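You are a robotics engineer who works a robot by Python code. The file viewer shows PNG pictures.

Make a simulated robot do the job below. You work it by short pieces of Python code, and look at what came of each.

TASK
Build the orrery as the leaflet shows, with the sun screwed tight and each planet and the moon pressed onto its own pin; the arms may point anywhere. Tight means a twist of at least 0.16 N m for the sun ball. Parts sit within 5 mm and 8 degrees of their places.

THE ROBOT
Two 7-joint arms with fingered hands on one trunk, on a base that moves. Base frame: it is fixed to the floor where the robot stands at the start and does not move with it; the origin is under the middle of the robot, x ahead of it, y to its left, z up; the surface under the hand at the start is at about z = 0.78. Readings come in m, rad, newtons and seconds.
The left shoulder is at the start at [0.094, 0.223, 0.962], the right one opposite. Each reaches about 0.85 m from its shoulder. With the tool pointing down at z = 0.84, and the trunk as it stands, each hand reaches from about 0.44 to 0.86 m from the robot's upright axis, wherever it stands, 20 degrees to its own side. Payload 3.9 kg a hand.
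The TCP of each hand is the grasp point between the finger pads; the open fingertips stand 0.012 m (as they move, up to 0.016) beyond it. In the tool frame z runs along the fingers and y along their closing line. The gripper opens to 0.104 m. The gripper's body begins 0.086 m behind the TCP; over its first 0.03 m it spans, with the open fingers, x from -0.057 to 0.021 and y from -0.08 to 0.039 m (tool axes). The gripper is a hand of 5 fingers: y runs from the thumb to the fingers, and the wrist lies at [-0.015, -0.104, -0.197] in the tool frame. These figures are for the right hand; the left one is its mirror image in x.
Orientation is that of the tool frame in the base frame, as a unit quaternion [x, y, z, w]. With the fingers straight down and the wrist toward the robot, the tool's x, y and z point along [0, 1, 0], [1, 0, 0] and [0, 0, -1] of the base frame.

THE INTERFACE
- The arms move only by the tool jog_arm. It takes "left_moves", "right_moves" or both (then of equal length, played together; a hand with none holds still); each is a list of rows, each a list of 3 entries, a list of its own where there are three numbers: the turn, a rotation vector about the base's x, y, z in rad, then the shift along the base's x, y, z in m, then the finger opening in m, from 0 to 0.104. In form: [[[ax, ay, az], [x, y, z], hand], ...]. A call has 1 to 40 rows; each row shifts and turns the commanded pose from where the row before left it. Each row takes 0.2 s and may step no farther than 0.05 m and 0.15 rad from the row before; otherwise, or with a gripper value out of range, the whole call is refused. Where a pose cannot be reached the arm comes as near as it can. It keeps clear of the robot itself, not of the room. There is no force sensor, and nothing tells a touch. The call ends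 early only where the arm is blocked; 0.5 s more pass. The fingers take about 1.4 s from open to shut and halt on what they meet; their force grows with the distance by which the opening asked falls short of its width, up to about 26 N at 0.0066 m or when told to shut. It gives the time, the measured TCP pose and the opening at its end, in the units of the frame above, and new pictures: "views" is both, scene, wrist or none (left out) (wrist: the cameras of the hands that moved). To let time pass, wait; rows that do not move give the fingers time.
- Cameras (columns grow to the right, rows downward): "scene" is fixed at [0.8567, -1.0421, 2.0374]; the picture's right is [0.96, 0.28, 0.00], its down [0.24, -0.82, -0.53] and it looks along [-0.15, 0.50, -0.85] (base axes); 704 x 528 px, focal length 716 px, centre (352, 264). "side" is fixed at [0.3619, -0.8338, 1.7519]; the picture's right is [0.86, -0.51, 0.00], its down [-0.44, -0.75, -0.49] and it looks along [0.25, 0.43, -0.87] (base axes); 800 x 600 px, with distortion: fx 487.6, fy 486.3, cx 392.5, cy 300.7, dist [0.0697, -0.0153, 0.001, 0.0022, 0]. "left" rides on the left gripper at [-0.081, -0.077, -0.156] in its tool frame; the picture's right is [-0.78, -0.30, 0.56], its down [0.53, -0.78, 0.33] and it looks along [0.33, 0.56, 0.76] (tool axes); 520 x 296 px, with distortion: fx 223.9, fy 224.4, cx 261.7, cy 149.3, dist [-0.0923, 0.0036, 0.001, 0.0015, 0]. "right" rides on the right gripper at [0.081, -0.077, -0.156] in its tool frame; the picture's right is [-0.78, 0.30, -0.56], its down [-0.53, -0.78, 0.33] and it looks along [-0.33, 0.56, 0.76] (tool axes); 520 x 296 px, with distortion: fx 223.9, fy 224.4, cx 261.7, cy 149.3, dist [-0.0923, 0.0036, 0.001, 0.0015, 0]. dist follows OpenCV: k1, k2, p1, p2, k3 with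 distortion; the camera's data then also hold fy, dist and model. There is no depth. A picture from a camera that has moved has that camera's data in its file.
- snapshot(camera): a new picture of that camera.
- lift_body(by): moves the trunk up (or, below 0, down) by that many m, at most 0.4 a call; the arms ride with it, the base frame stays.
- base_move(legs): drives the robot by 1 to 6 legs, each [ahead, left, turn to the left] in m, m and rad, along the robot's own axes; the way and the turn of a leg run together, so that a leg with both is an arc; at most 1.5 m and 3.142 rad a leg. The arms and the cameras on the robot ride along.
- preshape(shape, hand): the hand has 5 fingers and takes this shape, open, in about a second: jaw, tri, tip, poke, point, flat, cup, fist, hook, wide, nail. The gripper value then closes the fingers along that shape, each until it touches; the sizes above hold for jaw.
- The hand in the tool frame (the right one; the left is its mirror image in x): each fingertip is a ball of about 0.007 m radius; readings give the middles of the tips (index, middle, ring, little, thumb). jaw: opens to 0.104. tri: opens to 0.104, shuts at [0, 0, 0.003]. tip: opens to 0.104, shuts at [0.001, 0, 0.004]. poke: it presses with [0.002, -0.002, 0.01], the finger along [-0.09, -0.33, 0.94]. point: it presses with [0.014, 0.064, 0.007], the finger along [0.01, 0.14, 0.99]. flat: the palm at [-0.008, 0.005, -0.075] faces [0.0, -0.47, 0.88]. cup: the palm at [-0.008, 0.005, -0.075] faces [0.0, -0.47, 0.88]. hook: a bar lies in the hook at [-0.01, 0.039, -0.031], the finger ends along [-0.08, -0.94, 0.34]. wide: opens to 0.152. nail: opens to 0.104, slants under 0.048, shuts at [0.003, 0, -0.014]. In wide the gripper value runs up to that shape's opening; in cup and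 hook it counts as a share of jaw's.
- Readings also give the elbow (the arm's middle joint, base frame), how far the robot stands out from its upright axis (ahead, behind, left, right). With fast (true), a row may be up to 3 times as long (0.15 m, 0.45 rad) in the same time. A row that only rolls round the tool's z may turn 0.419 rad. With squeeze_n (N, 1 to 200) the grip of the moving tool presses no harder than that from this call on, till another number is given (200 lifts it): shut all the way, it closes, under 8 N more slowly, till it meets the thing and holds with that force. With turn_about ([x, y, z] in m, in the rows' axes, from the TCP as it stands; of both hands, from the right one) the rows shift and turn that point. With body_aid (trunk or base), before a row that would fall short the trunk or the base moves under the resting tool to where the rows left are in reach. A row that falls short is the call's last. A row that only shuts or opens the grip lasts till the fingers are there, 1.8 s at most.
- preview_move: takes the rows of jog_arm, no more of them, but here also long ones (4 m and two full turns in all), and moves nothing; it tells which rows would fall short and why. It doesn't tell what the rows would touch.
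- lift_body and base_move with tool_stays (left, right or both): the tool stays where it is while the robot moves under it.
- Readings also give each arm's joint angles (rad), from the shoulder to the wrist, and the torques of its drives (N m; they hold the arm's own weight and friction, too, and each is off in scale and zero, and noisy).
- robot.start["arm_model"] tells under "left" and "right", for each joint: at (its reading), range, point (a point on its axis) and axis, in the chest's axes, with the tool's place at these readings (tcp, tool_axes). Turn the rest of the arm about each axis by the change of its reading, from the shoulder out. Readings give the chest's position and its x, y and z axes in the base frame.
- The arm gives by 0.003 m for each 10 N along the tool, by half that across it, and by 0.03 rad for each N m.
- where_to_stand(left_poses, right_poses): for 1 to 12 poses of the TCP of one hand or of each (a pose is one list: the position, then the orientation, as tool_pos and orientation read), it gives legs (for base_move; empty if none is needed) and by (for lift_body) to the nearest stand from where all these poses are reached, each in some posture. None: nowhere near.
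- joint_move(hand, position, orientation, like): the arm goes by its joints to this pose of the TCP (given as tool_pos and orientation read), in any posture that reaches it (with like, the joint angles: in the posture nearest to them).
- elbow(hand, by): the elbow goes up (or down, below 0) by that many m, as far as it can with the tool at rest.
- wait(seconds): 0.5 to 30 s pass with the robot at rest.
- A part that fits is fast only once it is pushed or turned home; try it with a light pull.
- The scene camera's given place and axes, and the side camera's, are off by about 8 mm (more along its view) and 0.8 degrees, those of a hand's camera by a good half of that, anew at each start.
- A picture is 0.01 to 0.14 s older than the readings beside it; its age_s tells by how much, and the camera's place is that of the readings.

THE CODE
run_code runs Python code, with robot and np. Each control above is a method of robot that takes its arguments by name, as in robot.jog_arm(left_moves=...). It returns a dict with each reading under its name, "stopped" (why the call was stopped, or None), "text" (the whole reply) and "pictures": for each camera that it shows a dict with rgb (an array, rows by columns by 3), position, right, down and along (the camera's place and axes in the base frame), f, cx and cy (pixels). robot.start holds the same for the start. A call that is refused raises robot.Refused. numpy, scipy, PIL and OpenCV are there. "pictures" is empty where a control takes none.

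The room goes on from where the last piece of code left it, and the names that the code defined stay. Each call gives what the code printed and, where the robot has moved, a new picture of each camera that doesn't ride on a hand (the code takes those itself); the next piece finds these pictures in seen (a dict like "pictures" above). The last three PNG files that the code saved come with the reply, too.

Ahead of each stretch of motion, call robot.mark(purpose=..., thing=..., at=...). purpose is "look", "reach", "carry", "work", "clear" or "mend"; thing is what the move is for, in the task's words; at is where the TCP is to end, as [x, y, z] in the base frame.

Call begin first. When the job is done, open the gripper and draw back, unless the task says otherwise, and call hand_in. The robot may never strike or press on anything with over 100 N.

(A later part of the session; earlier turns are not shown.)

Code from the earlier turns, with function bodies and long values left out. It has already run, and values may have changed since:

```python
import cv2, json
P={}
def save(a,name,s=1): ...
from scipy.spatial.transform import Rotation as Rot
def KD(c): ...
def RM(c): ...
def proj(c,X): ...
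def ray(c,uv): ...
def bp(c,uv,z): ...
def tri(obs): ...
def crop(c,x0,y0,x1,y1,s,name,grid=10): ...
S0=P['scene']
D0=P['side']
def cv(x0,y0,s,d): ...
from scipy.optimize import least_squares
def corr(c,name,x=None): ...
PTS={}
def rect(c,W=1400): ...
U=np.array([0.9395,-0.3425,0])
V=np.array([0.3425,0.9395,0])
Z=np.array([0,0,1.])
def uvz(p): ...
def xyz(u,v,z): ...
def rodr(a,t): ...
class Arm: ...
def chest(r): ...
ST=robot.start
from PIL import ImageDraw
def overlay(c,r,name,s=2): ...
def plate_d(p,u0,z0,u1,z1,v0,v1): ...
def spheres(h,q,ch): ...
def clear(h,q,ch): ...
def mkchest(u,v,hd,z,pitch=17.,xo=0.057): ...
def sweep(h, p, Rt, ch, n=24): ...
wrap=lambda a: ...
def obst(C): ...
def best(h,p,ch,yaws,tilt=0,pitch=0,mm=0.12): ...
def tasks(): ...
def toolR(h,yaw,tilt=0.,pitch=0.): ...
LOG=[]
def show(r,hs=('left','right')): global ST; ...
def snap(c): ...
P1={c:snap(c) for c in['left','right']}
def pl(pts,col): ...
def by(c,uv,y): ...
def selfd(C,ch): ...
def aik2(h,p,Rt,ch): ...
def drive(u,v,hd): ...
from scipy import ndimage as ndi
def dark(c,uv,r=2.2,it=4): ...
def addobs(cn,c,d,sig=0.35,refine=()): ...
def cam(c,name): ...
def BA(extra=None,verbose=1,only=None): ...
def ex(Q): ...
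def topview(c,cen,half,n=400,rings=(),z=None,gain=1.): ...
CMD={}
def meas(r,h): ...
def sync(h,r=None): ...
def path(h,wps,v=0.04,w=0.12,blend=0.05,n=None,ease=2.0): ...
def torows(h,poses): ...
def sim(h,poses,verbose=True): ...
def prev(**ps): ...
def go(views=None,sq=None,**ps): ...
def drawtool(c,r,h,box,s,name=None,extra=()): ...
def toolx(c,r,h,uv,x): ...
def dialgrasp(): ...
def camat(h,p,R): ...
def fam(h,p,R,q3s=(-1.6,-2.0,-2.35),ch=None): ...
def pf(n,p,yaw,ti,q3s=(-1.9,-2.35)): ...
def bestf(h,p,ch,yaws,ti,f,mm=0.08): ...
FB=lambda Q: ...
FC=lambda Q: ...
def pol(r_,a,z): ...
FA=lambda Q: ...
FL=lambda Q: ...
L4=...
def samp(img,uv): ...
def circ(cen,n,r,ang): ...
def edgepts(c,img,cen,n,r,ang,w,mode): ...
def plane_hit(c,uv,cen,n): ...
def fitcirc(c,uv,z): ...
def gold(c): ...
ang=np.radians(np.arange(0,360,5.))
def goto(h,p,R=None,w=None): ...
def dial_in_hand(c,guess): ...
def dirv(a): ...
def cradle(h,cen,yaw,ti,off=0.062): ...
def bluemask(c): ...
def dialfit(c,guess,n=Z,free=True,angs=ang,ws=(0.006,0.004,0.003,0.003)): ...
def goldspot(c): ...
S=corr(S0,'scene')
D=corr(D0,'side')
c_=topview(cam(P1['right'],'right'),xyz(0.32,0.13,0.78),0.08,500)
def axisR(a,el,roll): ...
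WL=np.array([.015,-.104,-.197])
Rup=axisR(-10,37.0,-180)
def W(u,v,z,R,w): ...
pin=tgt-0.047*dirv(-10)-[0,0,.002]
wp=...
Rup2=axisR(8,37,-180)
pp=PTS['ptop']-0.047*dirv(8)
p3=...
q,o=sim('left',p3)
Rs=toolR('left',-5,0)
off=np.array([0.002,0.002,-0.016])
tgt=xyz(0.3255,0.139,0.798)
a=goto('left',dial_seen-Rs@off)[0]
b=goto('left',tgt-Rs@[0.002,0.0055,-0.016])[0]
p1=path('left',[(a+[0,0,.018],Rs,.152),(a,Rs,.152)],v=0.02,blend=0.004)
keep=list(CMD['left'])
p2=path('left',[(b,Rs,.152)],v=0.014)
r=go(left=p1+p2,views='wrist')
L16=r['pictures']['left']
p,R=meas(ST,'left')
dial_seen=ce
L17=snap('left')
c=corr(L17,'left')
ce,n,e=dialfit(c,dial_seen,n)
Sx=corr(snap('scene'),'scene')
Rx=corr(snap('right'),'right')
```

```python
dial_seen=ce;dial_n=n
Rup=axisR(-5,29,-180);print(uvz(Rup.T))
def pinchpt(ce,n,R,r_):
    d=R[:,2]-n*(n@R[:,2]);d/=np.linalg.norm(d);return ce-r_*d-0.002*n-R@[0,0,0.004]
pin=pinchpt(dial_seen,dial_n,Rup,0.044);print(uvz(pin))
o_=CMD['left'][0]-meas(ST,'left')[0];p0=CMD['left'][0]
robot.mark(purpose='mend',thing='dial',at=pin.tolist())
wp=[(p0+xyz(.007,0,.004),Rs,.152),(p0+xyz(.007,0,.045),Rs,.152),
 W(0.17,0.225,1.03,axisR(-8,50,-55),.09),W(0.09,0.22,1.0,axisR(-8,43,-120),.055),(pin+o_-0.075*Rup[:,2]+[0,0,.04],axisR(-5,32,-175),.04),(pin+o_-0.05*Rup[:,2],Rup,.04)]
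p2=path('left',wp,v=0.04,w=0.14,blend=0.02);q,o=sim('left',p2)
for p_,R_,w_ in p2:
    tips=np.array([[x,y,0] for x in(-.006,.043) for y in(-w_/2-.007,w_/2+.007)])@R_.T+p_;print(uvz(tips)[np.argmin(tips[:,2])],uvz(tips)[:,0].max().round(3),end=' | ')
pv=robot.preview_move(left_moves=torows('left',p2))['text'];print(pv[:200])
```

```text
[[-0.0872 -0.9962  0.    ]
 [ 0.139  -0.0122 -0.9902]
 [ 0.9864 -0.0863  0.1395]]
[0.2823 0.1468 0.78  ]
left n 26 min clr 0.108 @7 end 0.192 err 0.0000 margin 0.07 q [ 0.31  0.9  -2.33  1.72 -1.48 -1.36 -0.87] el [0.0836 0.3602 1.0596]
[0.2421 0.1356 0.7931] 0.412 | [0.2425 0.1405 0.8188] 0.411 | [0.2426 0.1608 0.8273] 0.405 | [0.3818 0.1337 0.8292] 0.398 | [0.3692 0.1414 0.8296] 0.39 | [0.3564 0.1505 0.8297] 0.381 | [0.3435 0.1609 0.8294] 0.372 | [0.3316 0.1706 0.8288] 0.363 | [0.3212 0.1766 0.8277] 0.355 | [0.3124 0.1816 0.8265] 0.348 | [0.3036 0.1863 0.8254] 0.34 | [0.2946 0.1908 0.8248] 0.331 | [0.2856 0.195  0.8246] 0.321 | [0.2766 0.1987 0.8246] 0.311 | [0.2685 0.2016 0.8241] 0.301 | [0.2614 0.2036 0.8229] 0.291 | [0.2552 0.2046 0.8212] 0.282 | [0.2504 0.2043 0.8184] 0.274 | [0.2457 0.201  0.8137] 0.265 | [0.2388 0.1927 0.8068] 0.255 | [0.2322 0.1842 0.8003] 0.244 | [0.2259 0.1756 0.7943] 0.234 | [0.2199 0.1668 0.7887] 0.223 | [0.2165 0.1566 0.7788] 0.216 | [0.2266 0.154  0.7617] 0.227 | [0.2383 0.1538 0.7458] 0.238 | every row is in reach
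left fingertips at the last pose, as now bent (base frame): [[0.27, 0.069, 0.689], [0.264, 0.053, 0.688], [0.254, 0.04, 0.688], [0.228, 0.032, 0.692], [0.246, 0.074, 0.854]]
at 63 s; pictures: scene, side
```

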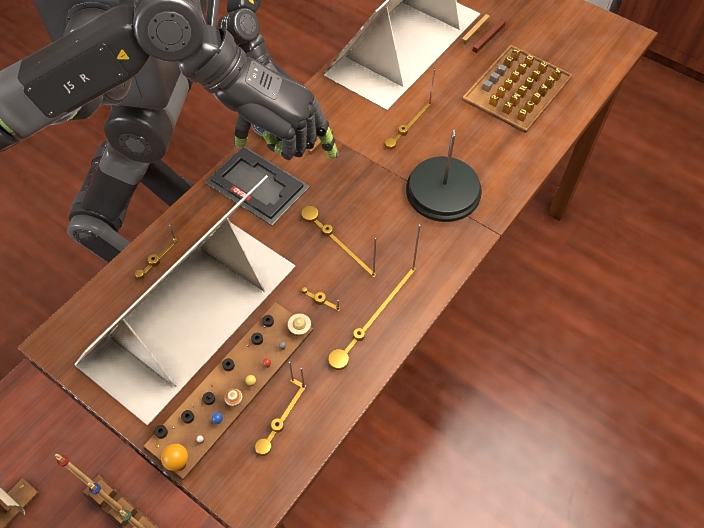

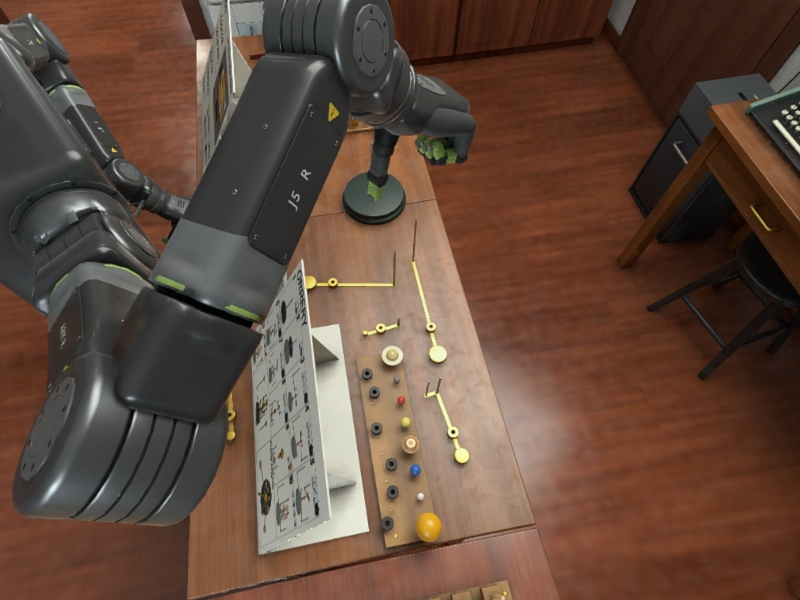

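```python
r=go(left=[(p0+xyz(.005,0,.001),Rs,.152)]+p2,views='wrist');L18=r['pictures']['left'];c=corr(L18,'left');print(r['left_fingertips'])
drawtool(c,ST,'left',(0,0,520,296),3,'l.png')
ce,n,e=dialfit(c,dial_seen,dial_n);p,R=meas(ST,'left');print(uvz(ce),uvz(n),e,R.T@(ce-p),R.T@n)
```

```text
left meas-cmd uvz [-0.1954  2.2562  0.6029] mm [ 0.0005 -0.0014  0.0004]
clock 71.2 stopped None
left uvz [0.2338 0.1504 0.7731] w 0.0405 q [ 0.19  0.97 -2.14  1.72 -1.57 -1.25 -0.86] el [0.0565 0.3577 1.0728] clr 0.191
["left joints allow a turn about the tool's z of: [2.094, -2.094]"]
[[-0.0061, 0.027, 0.0037], [0.0112, 0.0278, 0.0039], [0.0266, 0.0278, 0.0], [0.0433, 0.03, -0.0124], [-0.0001, -0.0278, 0.0031]]
[0.3336 0.1344 0.786 ] [-0.2405 -0.0197  0.9704] 0.0007471615738240331 [0.0073 0.0015 0.1016] [ 0.04   -0.9943 -0.0989]
at 71 s; pictures: scene, side, l.png
```

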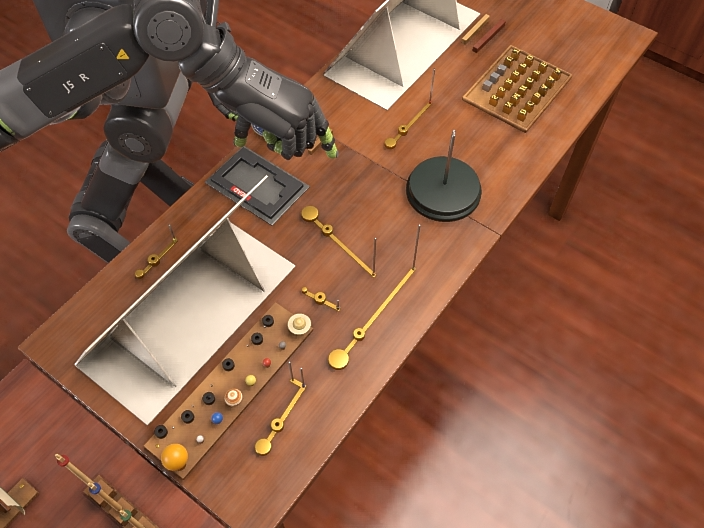

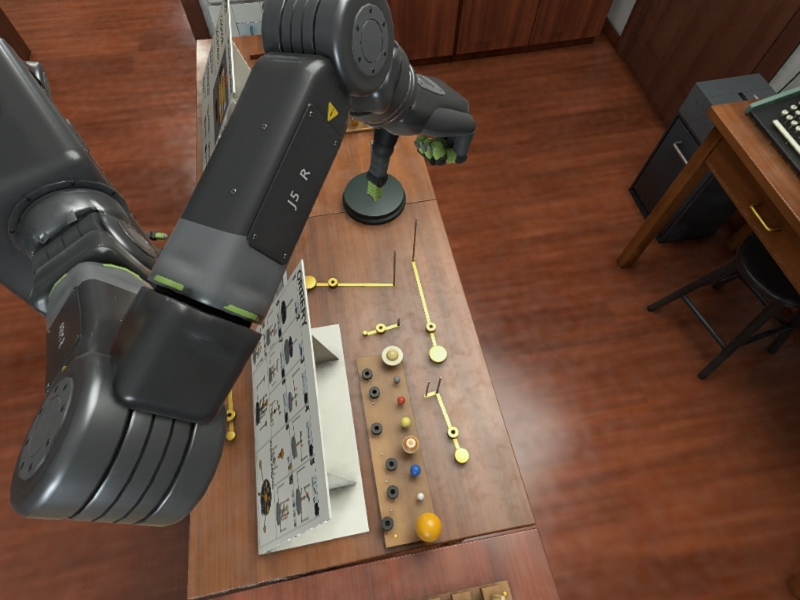

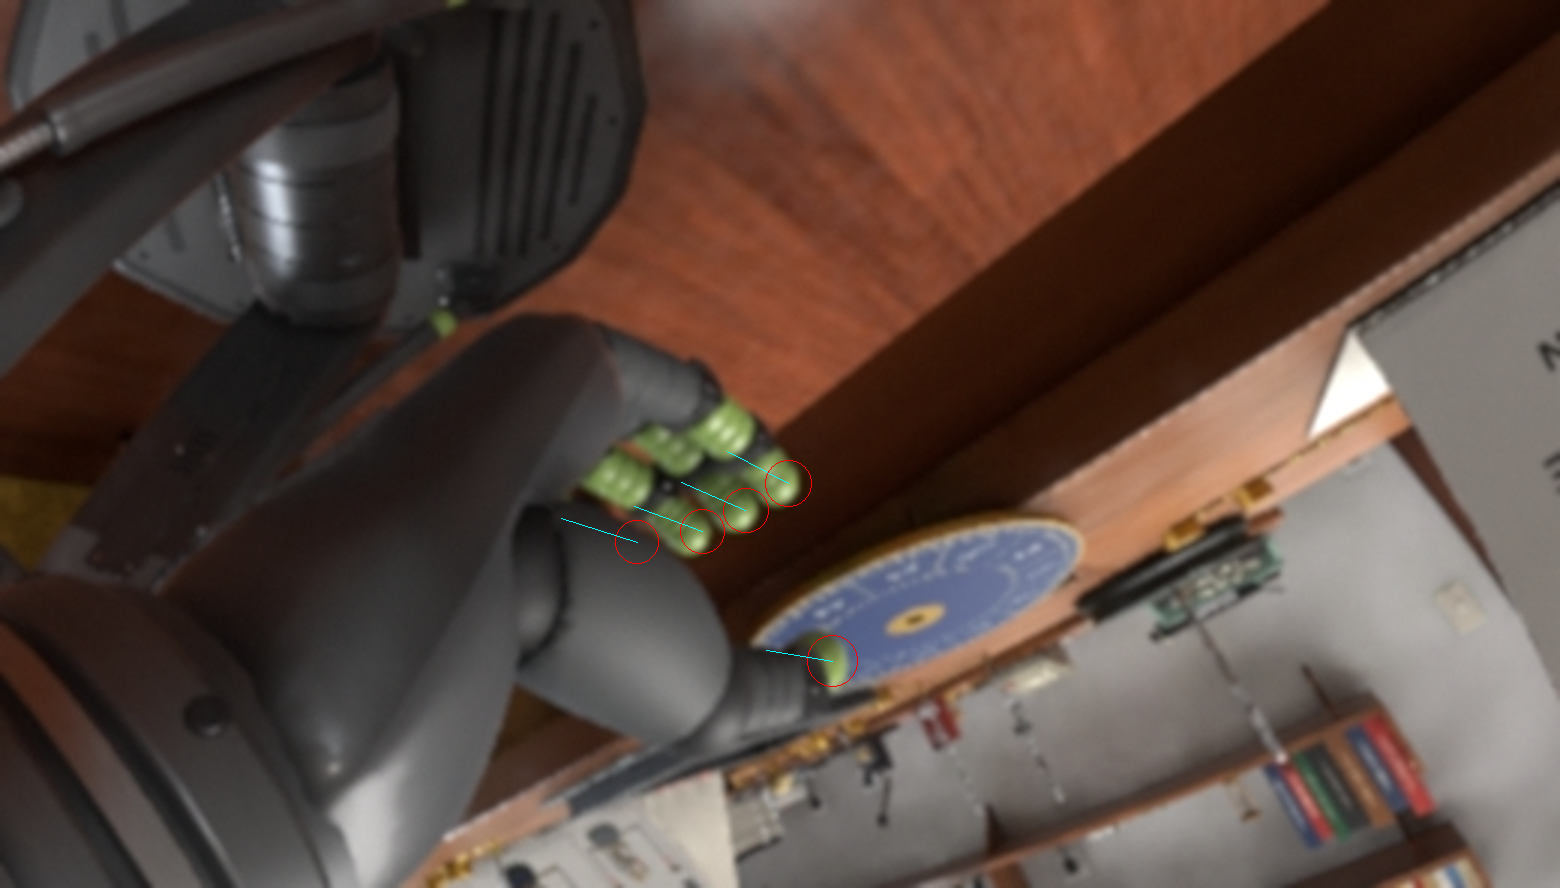

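```python
def blueimg(c):
    a=c['rgb'].astype(float);return (a[...,2]-a[...,0])/(a.sum(2)/3+20)*100
def imgedges(c,img,cen,n,r_,angs,w,mode):
    p0=proj(c,circ(cen,n,r_,angs));p1=proj(c,circ(cen,n,r_,angs+1e-3));po=proj(c,circ(cen,n,r_*1.02,angs))
    tg=p1-p0;nr=np.c_[tg[:,1],-tg[:,0]];nr/=np.linalg.norm(nr,axis=1)[:,None];nr*=np.sign(((po-p0)*nr).sum(1))[:,None]
    t=np.linspace(-w,w,41);v=ndi.gaussian_filter1d(samp(img,p0[:,None]+t[None,:,None]*nr[:,None]),1.5,axis=1,mode='nearest')
    s=v-v.min(1,keepdims=True) if mode=='ridge' else (np.abs(np.gradient(v,t,axis=1)) if mode==0 else mode*np.gradient(v,t,axis=1))
    mx=s.max(1);ww=np.maximum(s-0.6*mx[:,None],0)+1e-12;k=(ww*t).sum(1)/ww.sum(1)
    return p0+k[:,None]*nr,nr,mx,v
def dialfit2(c,cen,n,RB=0.0685,ws=(4,3,2.5,2.5),draw=None,fixn=False):
    img=blueimg(c);cen=np.array(cen,float);n=np.array(n,float);angs=np.radians(np.arange(0,360,3.))
    for w in ws:
        ob=[]
        for r_,m,st in((RB,-1,1),(0.0125,1,3)):
            a=angs[::st];uv,nr,mx,v=imgedges(c,img,cen,n,r_,a,w,m)
            ok=((v[:,0]>12)&(v.min(1)<-3) if m<0 else (v[:,-1]>12)&(v.min(1)<-10))&(uv[:,1]<294)&(uv[:,0]>1)
            ob.append((r_,a[ok],uv[ok],nr[ok]))
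        def f(x):
            nn=n+x[3]*U+x[4]*V;nn/=np.linalg.norm(nn)
            return np.concatenate([((proj(c,circ(x[:3],nn,r_,a))-uv)*nr).sum(1) for r_,a,uv,nr in ob]+[x[3:]*(1e4 if fixn else 1)])
        s=least_squares(f,np.r_[cen,0,0],loss='soft_l1',f_scale=0.25,x_scale=1e-2);cen=s.x[:3];n=n+s.x[3]*U+s.x[4]*V;n/=np.linalg.norm(n)
    if draw:
        box,sc,name=draw;im=crop(c,*box,sc,None,grid=10);d=ImageDraw.Draw(im)
        for r_,a,uv,nr in ob:
            for x in (uv-box[:2]+.5)*sc: d.ellipse([x[0]-1,x[1]-1,x[0]+1,x[1]+1],fill=(255,0,0))
        for r_ in(RB,0.0421,0.0125,0.0042):
            for x in (proj(c,circ(cen,n,r_,angs[::2]))-box[:2]+.5)*sc: d.point(tuple(x),fill=(0,255,0))
        im.save(name)
    return cen,n,np.median(np.abs(s.fun)),[len(o[1]) for o in ob]
c4=corr(L4,'left');ce4,n4,_=dialfit(c4,xyz(0.4178,0.1421,0.798))
uv,nr,mx,v=imgedges(c4,blueimg(c4),ce4,n4,0.0685,ang,3,-1);rr=np.linalg.norm(plane_hit(c4,uv,ce4,n4)-ce4,axis=1);print('blue radius',np.median(rr),rr.std())
RB=float(np.median(rr))
c=corr(L18,'left');ce,n,e,k=dialfit2(c,dial_seen,dial_n,RB,draw=((240,160,380,240),10,'a.png'));print(uvz(ce),uvz(n),e,k,R.T@(ce-p),R.T@n)
```

```text
blue radius 0.06784715959699844 0.00036373632508017185
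[0.3214 0.1391 0.7875] [-0.1531 -0.0001  0.9882] 0.1730837625873739 [32, 40] [ 0.0036 -0.0019  0.0894] [ 0.0128 -0.9998 -0.0118]
at 71 s; pictures: a.png
```

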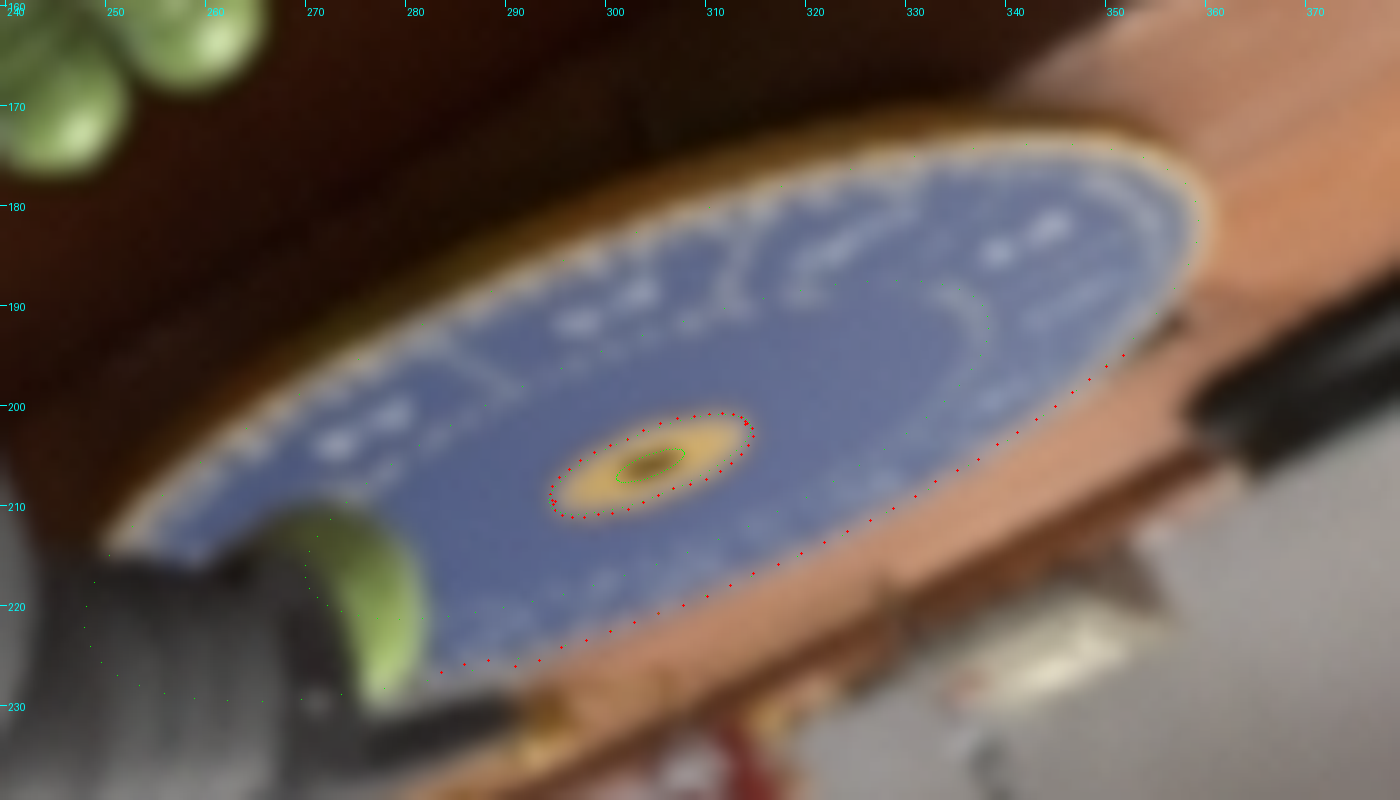

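```python
p0=CMD['left'][0];p1=p0+Rup@[0.002,0.0003,0.045]
pl_=path('left',[(p1,Rup,0.028)],v=0.02)
r=go(left=pl_,views='wrist');L19=r['pictures']['left'];c=corr(L19,'left');p,R=meas(ST,'left')
ce,n,e,k=dialfit2(c,p+R@[0.0016,-0.002,0.047],dial_n,RB,draw=((210,130,380,250),8,'a.png'));print(uvz(ce),uvz(n),e,k,R.T@(ce-p),R.T@n)
drawtool(c,ST,'left',(0,0,520,296),3,'l.png')
```

```text
left meas-cmd uvz [-1.286   1.8402  0.8231] mm [-0.0021  0.0003  0.0042]
clock 74.6 stopped None
left uvz [0.277  0.1441 0.7793] w 0.028 q [ 0.24  0.96 -2.09  1.79 -1.49 -1.17 -0.94] el [0.0684 0.3596 1.0736] clr 0.172
["left joints allow a turn about the tool's z of: [2.269, -2.269]"]
[0.3223 0.1382 0.7889] [-0.1639  0.0018  0.9865] 0.2620484181769092 [52, 36] [ 0.0022 -0.0032  0.0465] [ 0.0138 -0.9996 -0.0243]
at 75 s; pictures: scene, side, a.png, l.png
```

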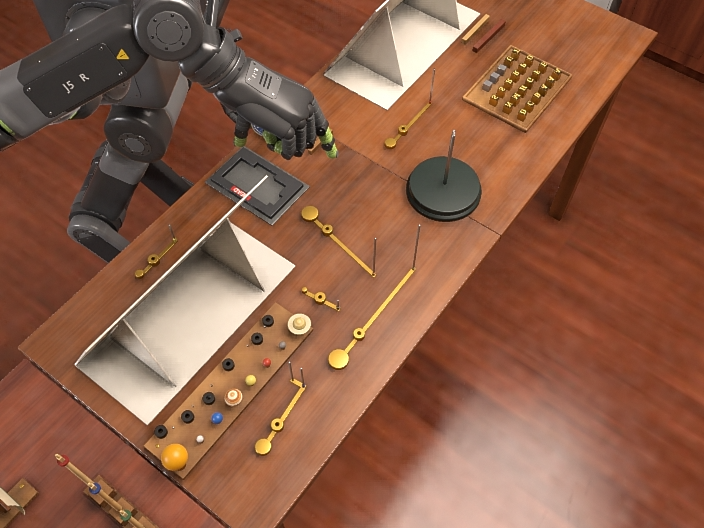

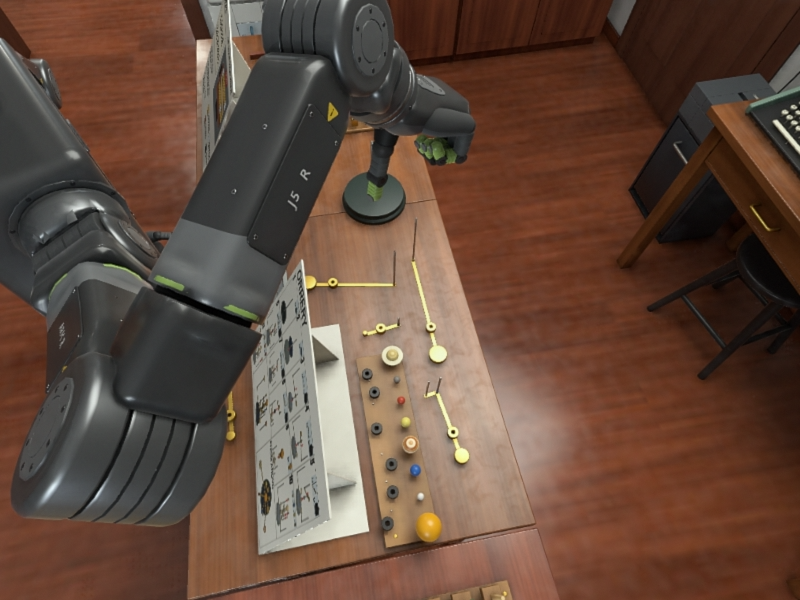

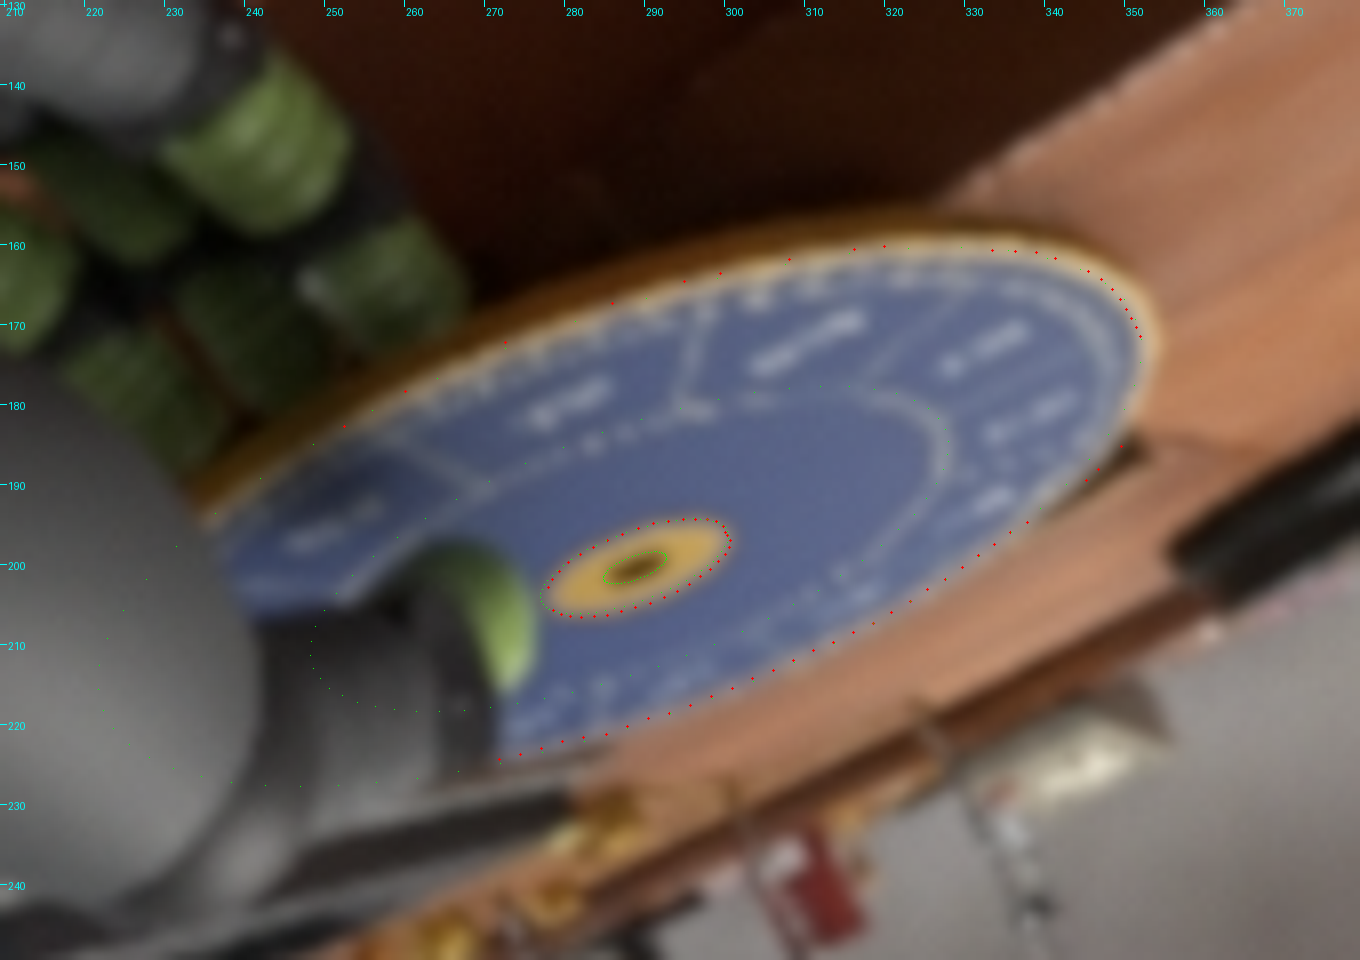

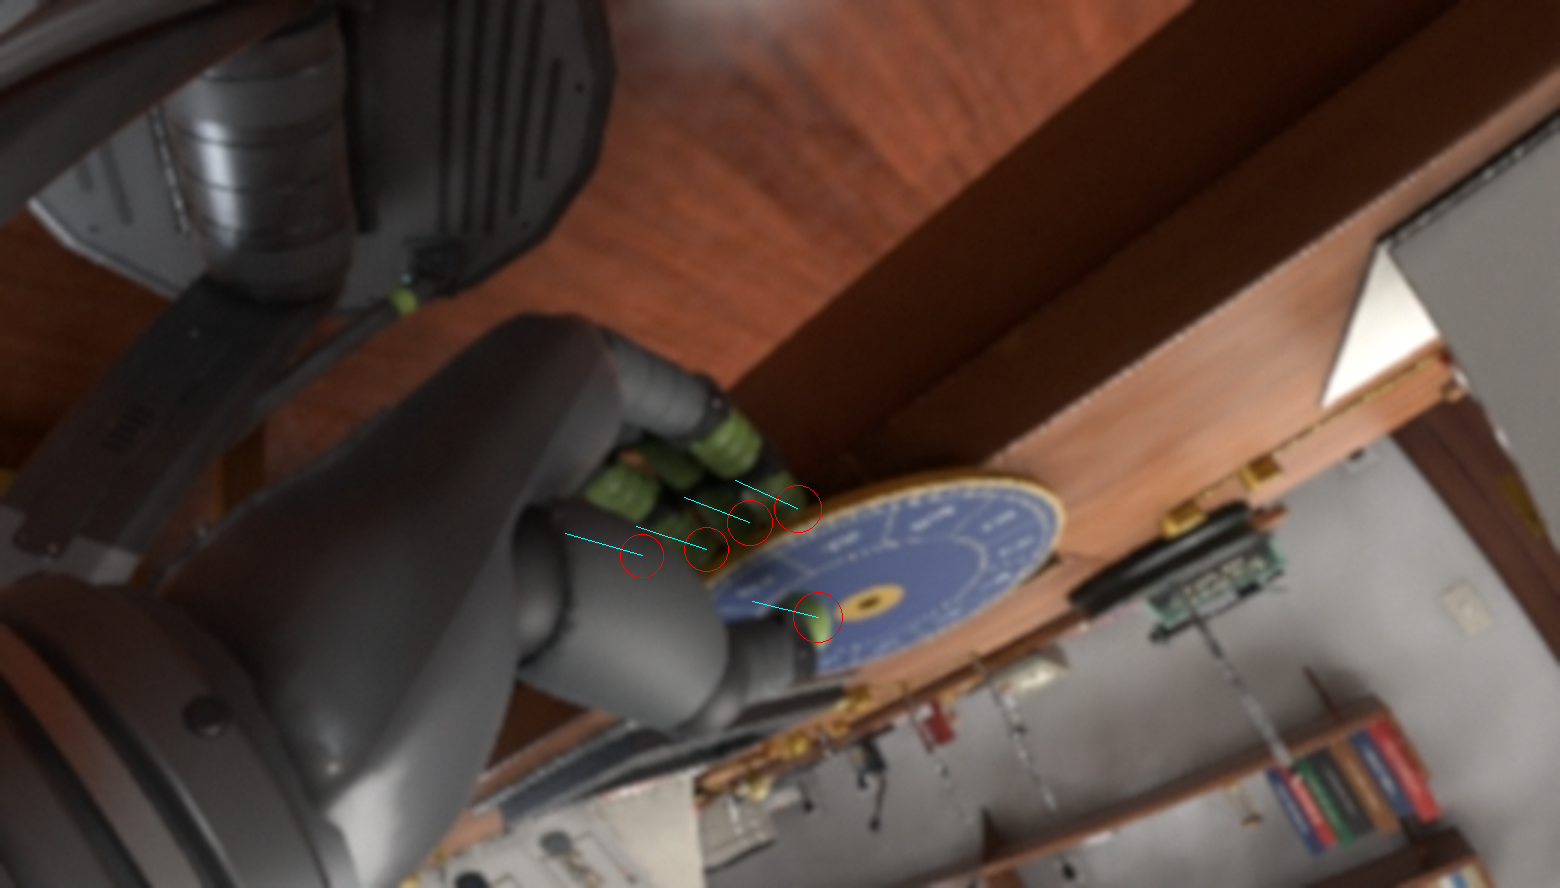

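```python
p0=CMD['left'][0]
r=go(left=[(p0+[0,0,.001],Rup,0.012),(p0+[0,0,.001],Rup,0.0)],views='wrist',sq=26);print(r['left_fingertips'],r['left_joint torques'])
def plate(c_,guess,gn,name='a.png'):
    c=corr(c_,'left');p,R=meas(ST,'left')
    ce,n,e,k=dialfit2(c,p+R@guess,R@gn,RB,draw=((210,130,380,250),8,name));print('dial',uvz(ce),uvz(n),'e %.2f'%e,k,'tool',R.T@(ce-p),R.T@n);return R.T@(ce-p),R.T@n
L20=r['pictures']['left'];dih,dn=plate(L20,[0.002,-0.003,0.047],[0.01,-1,-0.02],'b.png')
if r['left_width']<0.008:
    robot.mark(purpose='carry',thing='dial',at=(PTS['pbot']-0.05*U+[0,0,0.02]).tolist())
    r=go(left=[(p0+[0,0,z],Rup,0.0) for z in(.005,.012,.02,.026)],views='wrist');print(r['left_fingertips'],r['left_joint torques'])
    L21=r['pictures']['left'];dih,dn=plate(L21,dih,dn)
    drawtool(corr(L21,'left'),ST,'left',(0,0,520,296),3,'l.png')
```

```text
left meas-cmd uvz [-1.0736  3.3013  1.0231] mm [ 0.0005 -0.0014  0.0004]
clock 78.2 stopped None
left uvz [0.2772 0.1455 0.7805] w 0.0 q [ 0.24  0.96 -2.09  1.8  -1.49 -1.17 -0.94] el [0.0684 0.361  1.0678] clr 0.172
["left joints allow a turn about the tool's z of: [2.443, -2.269]"]
[[-0.003, 0.0046, 0.0042], [0.0107, 0.0044, 0.0042], [0.0279, 0.0052, 0.0], [0.0433, 0.0017, -0.0121], [0.0013, -0.0083, 0.0035]] [0.86, 10.09, -0.31, 6.13, -0.66, -0.51, 0.12]
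dial [0.3239 0.1385 0.7887] [-0.1566  0.0368  0.987 ] e 0.20 [55, 40] tool [ 0.0029 -0.0015  0.0478] [-0.0237 -0.9995 -0.0186]
left meas-cmd uvz [-1.1675  3.267   0.3231] mm [0.0039 0.0031 0.0006]
clock 79.6 stopped None
left uvz [0.2771 0.1455 0.8048] w 0.0 q [ 0.25  1.02 -2.09  1.9  -1.49 -1.16 -1.  ] el [0.0601 0.3705 1.0867] clr 0.169
["left joints allow a turn about the tool's z of: [2.793, -2.269]"]
[[-0.0061, 0.005, 0.0046], [0.0107, 0.0044, 0.0035], [0.0281, 0.0011, -0.0003], [0.0433, 0.0017, -0.0121], [-0.0014, -0.008, 0.0026]] [1.46, 10.7, -0.5, 6.25, -1.03, -0.8, 0.09]
dial [0.3236 0.1375 0.8111] [-0.055   0.1301  0.99  ] e 0.15 [30, 36] tool [0.0039 0.0002 0.0475] [-0.1284 -0.9893  0.0693]
at 80 s; pictures: scene, side, b.png, a.png, l.png
```

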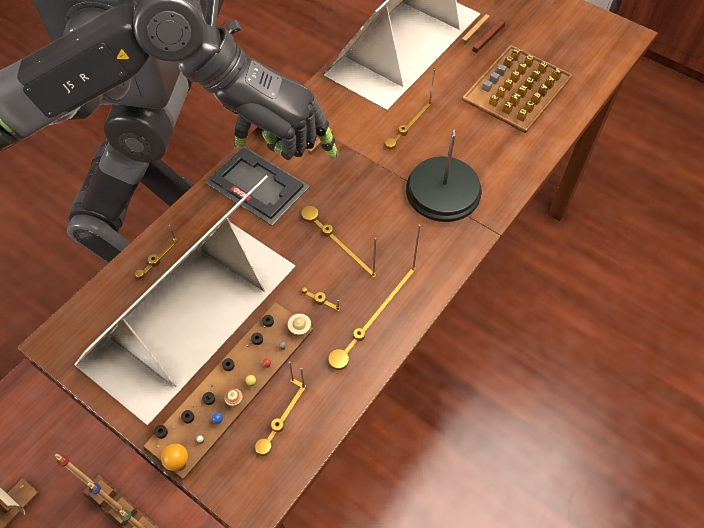

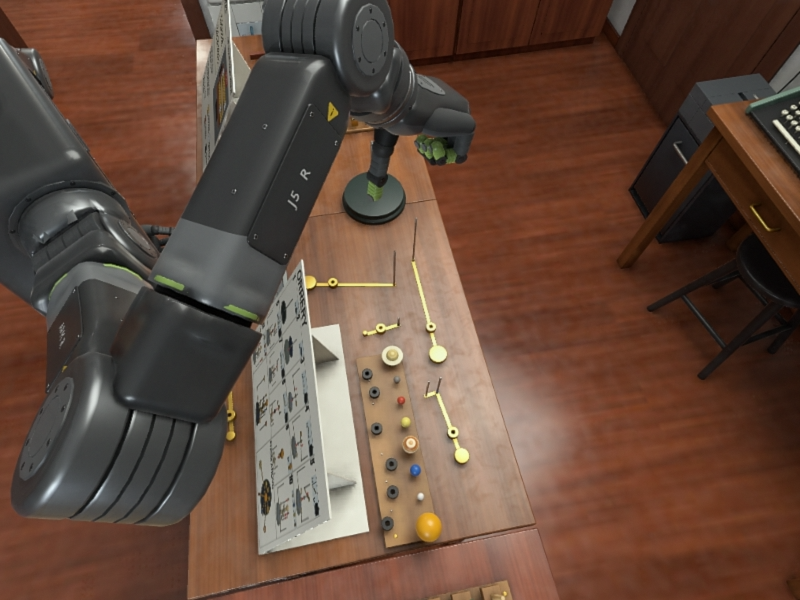

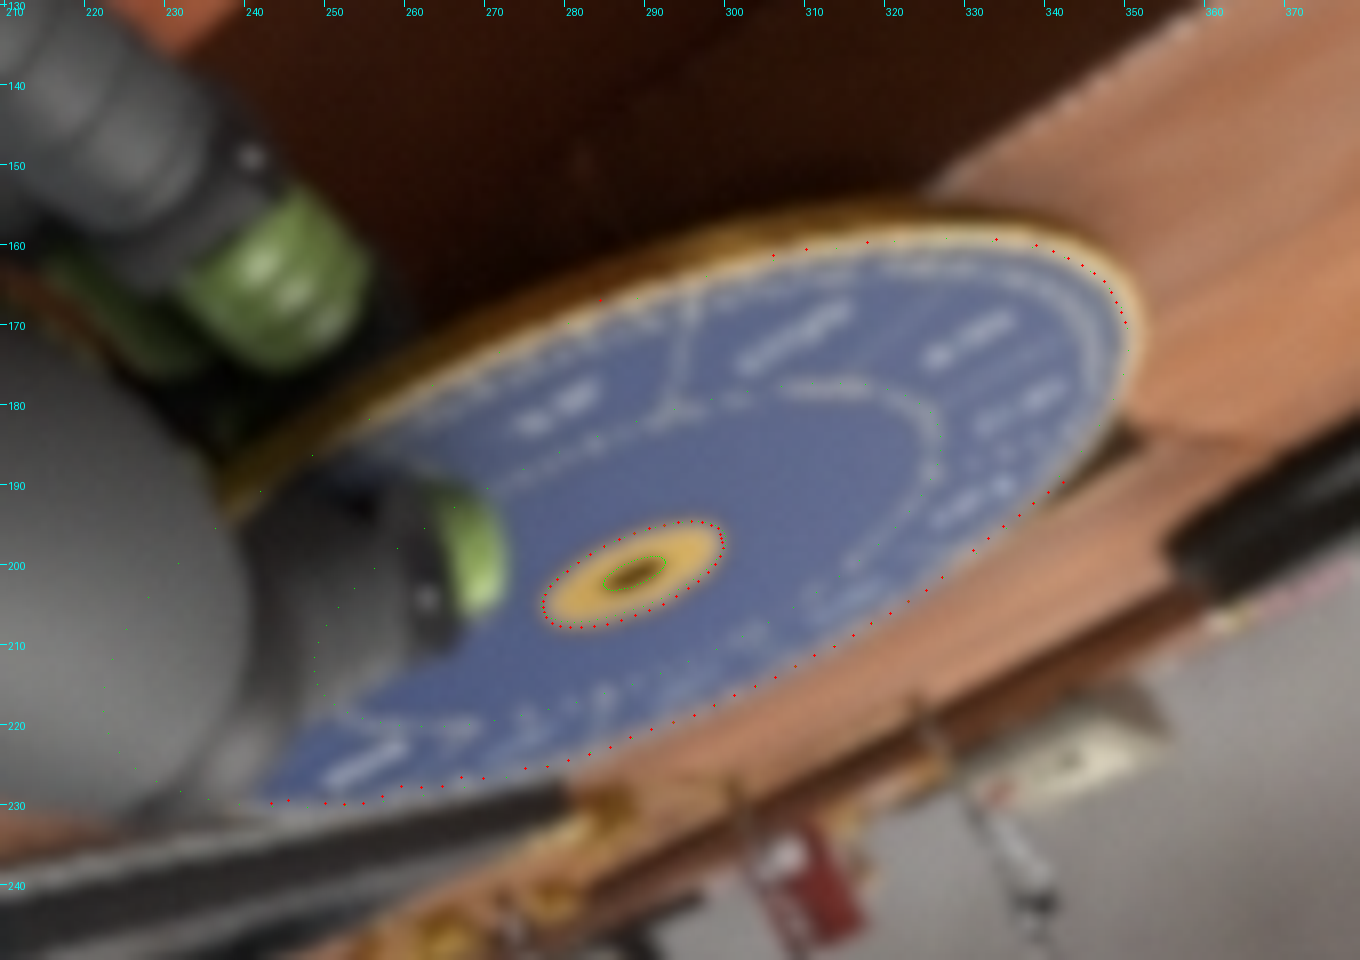

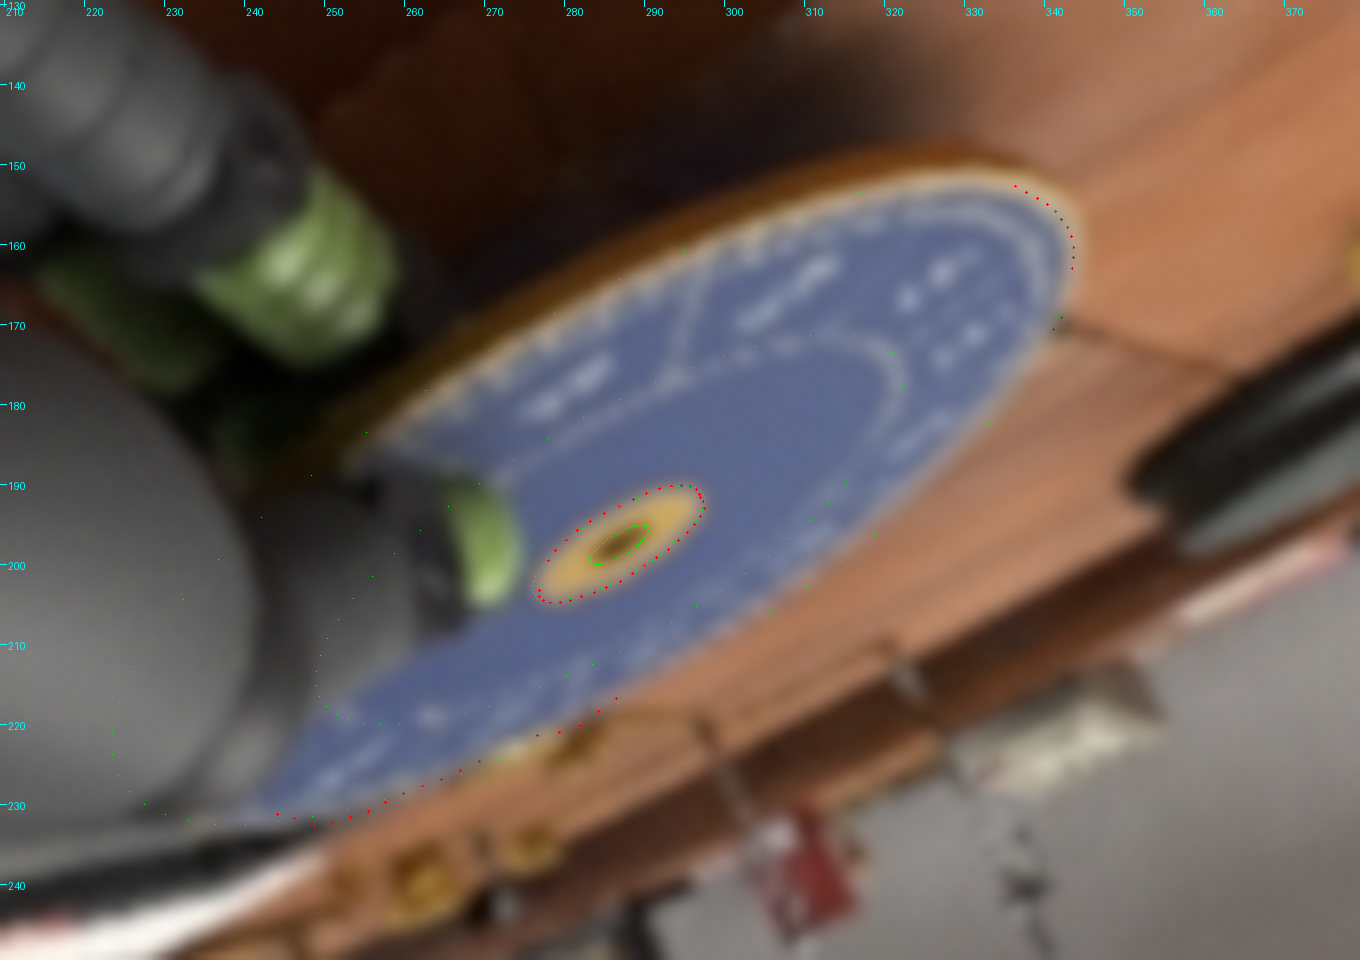

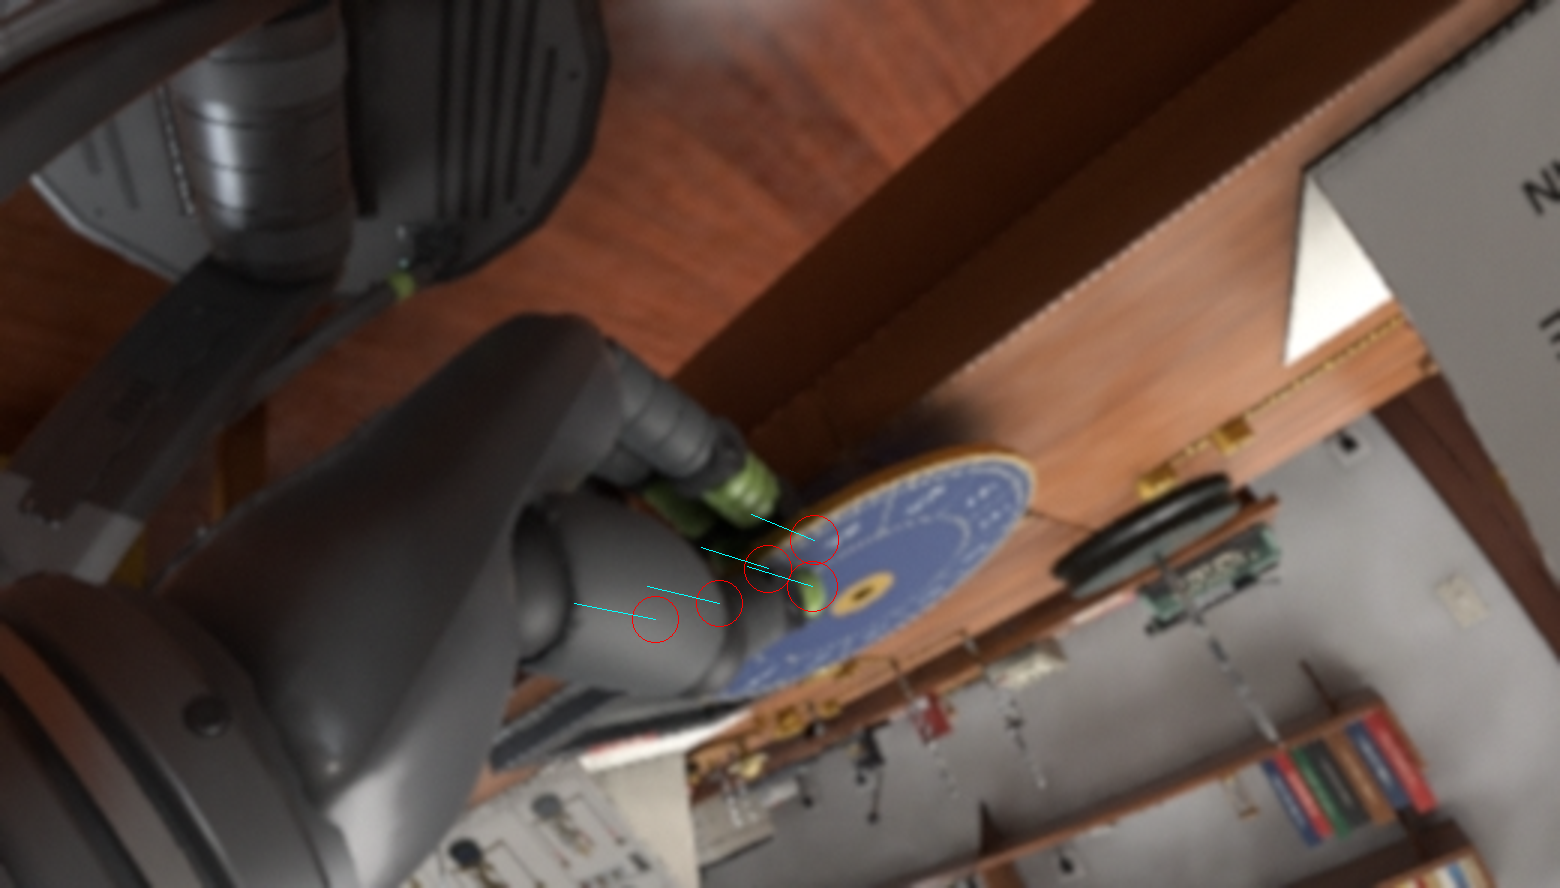

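```python
def lum(c): return c['rgb'].astype(float)@[.3,.59,.11]
def dialfit3(c,cen,n,ws=(3,2.2,2,2),draw=None,fixn=False,rings=None):
    """luminance fit: gold boss edge, inner ring ridge, gold rim ridge; points kept only where blue lies beside them"""
    img=lum(c);bi=blueimg(c);cen=np.array(cen,float);n=np.array(n,float);angs=np.radians(np.arange(0,360,3.))
    for w in ws:
        ob=[]
        for r_,m,st,chk in rings or((0.0125,-1,3,(0.02,)),(0.0421,'ridge',1,(0.036,0.047)),(RRIM,'ridge',1,(0.06,))):
            a=angs[::st];uv,nr,mx,v=imgedges(c,img,cen,n,r_,a,w,m);ok=(uv[:,1]<c['rgb'].shape[0]-2)&(mx>(8 if m=='ridge' else 5))
            if m=='ridge': ok&=(v.max(1)-np.maximum(v[:,0],v[:,-1]))>6
            for rc in chk: ok&=samp(bi,proj(c,circ(cen,n,rc,a)))>12
            ob.append((r_,a[ok],uv[ok],nr[ok]))
        def f(x):
            nn=n+x[3]*U+x[4]*V;nn/=np.linalg.norm(nn)
            return np.concatenate([((proj(c,circ(x[:3],nn,r_,a))-uv)*nr).sum(1) for r_,a,uv,nr in ob]+[x[3:]*(1e4 if fixn else 1)])
        s=least_squares(f,np.r_[cen,0,0],loss='soft_l1',f_scale=0.2,x_scale=1e-2);cen=s.x[:3];n=n+s.x[3]*U+s.x[4]*V;n/=np.linalg.norm(n)
    if draw:
        box,sc,name=draw;im=crop(c,*box,sc,None,grid=10);d=ImageDraw.Draw(im)
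        for r_,a,uv,nr in ob:
            for x in (uv-box[:2]+.5)*sc: d.ellipse([x[0]-1,x[1]-1,x[0]+1,x[1]+1],fill=(255,0,0))
            for x in (proj(c,circ(cen,n,r_,angs))-box[:2]+.5)*sc: d.point(tuple(x),fill=(0,255,0))
        im.save(name)
    return cen,n,np.median(np.abs(s.fun)),[len(o[1]) for o in ob]
uv,nr,mx,v=imgedges(c4,lum(c4),ce4,n4,0.0695,ang,2.5,'ridge');rr=np.linalg.norm(plane_hit(c4,uv,ce4,n4)-ce4,axis=1);RRIM=float(np.median(rr));print(RRIM,rr.std())
def plate(c_,guess,gn,name='a.png',r=None):
    c=corr(c_,'left');p,R=meas(r or ST,'left')
    ce,n,e,k=dialfit3(c,p+R@guess,R@gn,draw=((210,130,380,250),8,name) if name else None);print('dial',uvz(ce),uvz(n),'e %.2f'%e,k,'tool',R.T@(ce-p),R.T@n);return R.T@(ce-p),R.T@n
plate(L19,[0.002,-0.003,0.047],[0.01,-1,-0.02],None,LOG[-3])
plate(L21,dih,dn,None)
L22=snap('left');dih,dn=plate(L22,dih,dn)
def level(R,nt):
    n=R@nt;ax=np.cross(n,Z);return Rot.from_rotvec(ax/np.linalg.norm(ax)*np.arccos(n@Z/np.linalg.norm(n))).as_matrix()@R
Rpl=level(axisR(8,33,-180),dn);print(uvz(Rpl.T))
tp=PTS['ptop']+[0,0,.017]-Rpl@dih;o_=CMD['left'][0]-meas(ST,'left')[0]
p3=path('left',[(CMD['left'][0]+[0,0,.065],None,None),(xyz(0.47,0.165,0.91),Rpl,None),(xyz(0.575,0.18,1.005),None,None),(tp+o_+[0,0,.008]-0.05*U,None,None),(tp+o_,None,None)],v=0.03,w=0.08,blend=0.04)
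q,o=sim('left',p3);print(o[:,0].round(3));prev(left=p3)
```

```text
0.06987181851875132 0.0006542176681718229
dial [0.3271 0.1361 0.7882] [-0.1585 -0.0061  0.9873] e 0.17 [30, 48, 56] tool [ 0.0038 -0.0017  0.0514] [ 0.0213 -0.9996 -0.0183]
dial [0.3284 0.1354 0.81  ] [-0.0311  0.1236  0.9918] e 0.24 [35, 43, 57] tool [0.0056 0.0019 0.0522] [-0.124  -0.9878  0.0937]
dial [0.3282 0.1354 0.8104] [-0.0319  0.13    0.991 ] e 0.18 [35, 46, 51] tool [0.0057 0.0014 0.052 ] [-0.1304 -0.9872  0.0923]
[[ 0.1395 -0.9816 -0.1304]
 [ 0.0739  0.1416 -0.9872]
 [ 0.9875  0.128   0.0923]]
left n 19 min clr 0.055 @18 end 0.055 err 0.0000 margin 0.18 q [ 0.96  0.54 -1.51  1.91 -0.   -1.15 -1.92] el [0.2925 0.3602 1.104 ]
[0.17  0.172 0.171 0.163 0.153 0.146 0.14  0.138 0.133 0.122 0.113 0.104 0.096 0.085 0.072 0.059 0.055 0.062 0.055]
every row is in reach
left fingertips at the last pose, as now bent (base frame): [[0.725, -0.05, 0.988], [0.72, -0.066, 0.986], [0.712, -0.082, 0.986], [0.698, -0.094, 0.982], [0.72, -0.057, 0.999]]
at 83 s; pictures: scene, side, a.png
```

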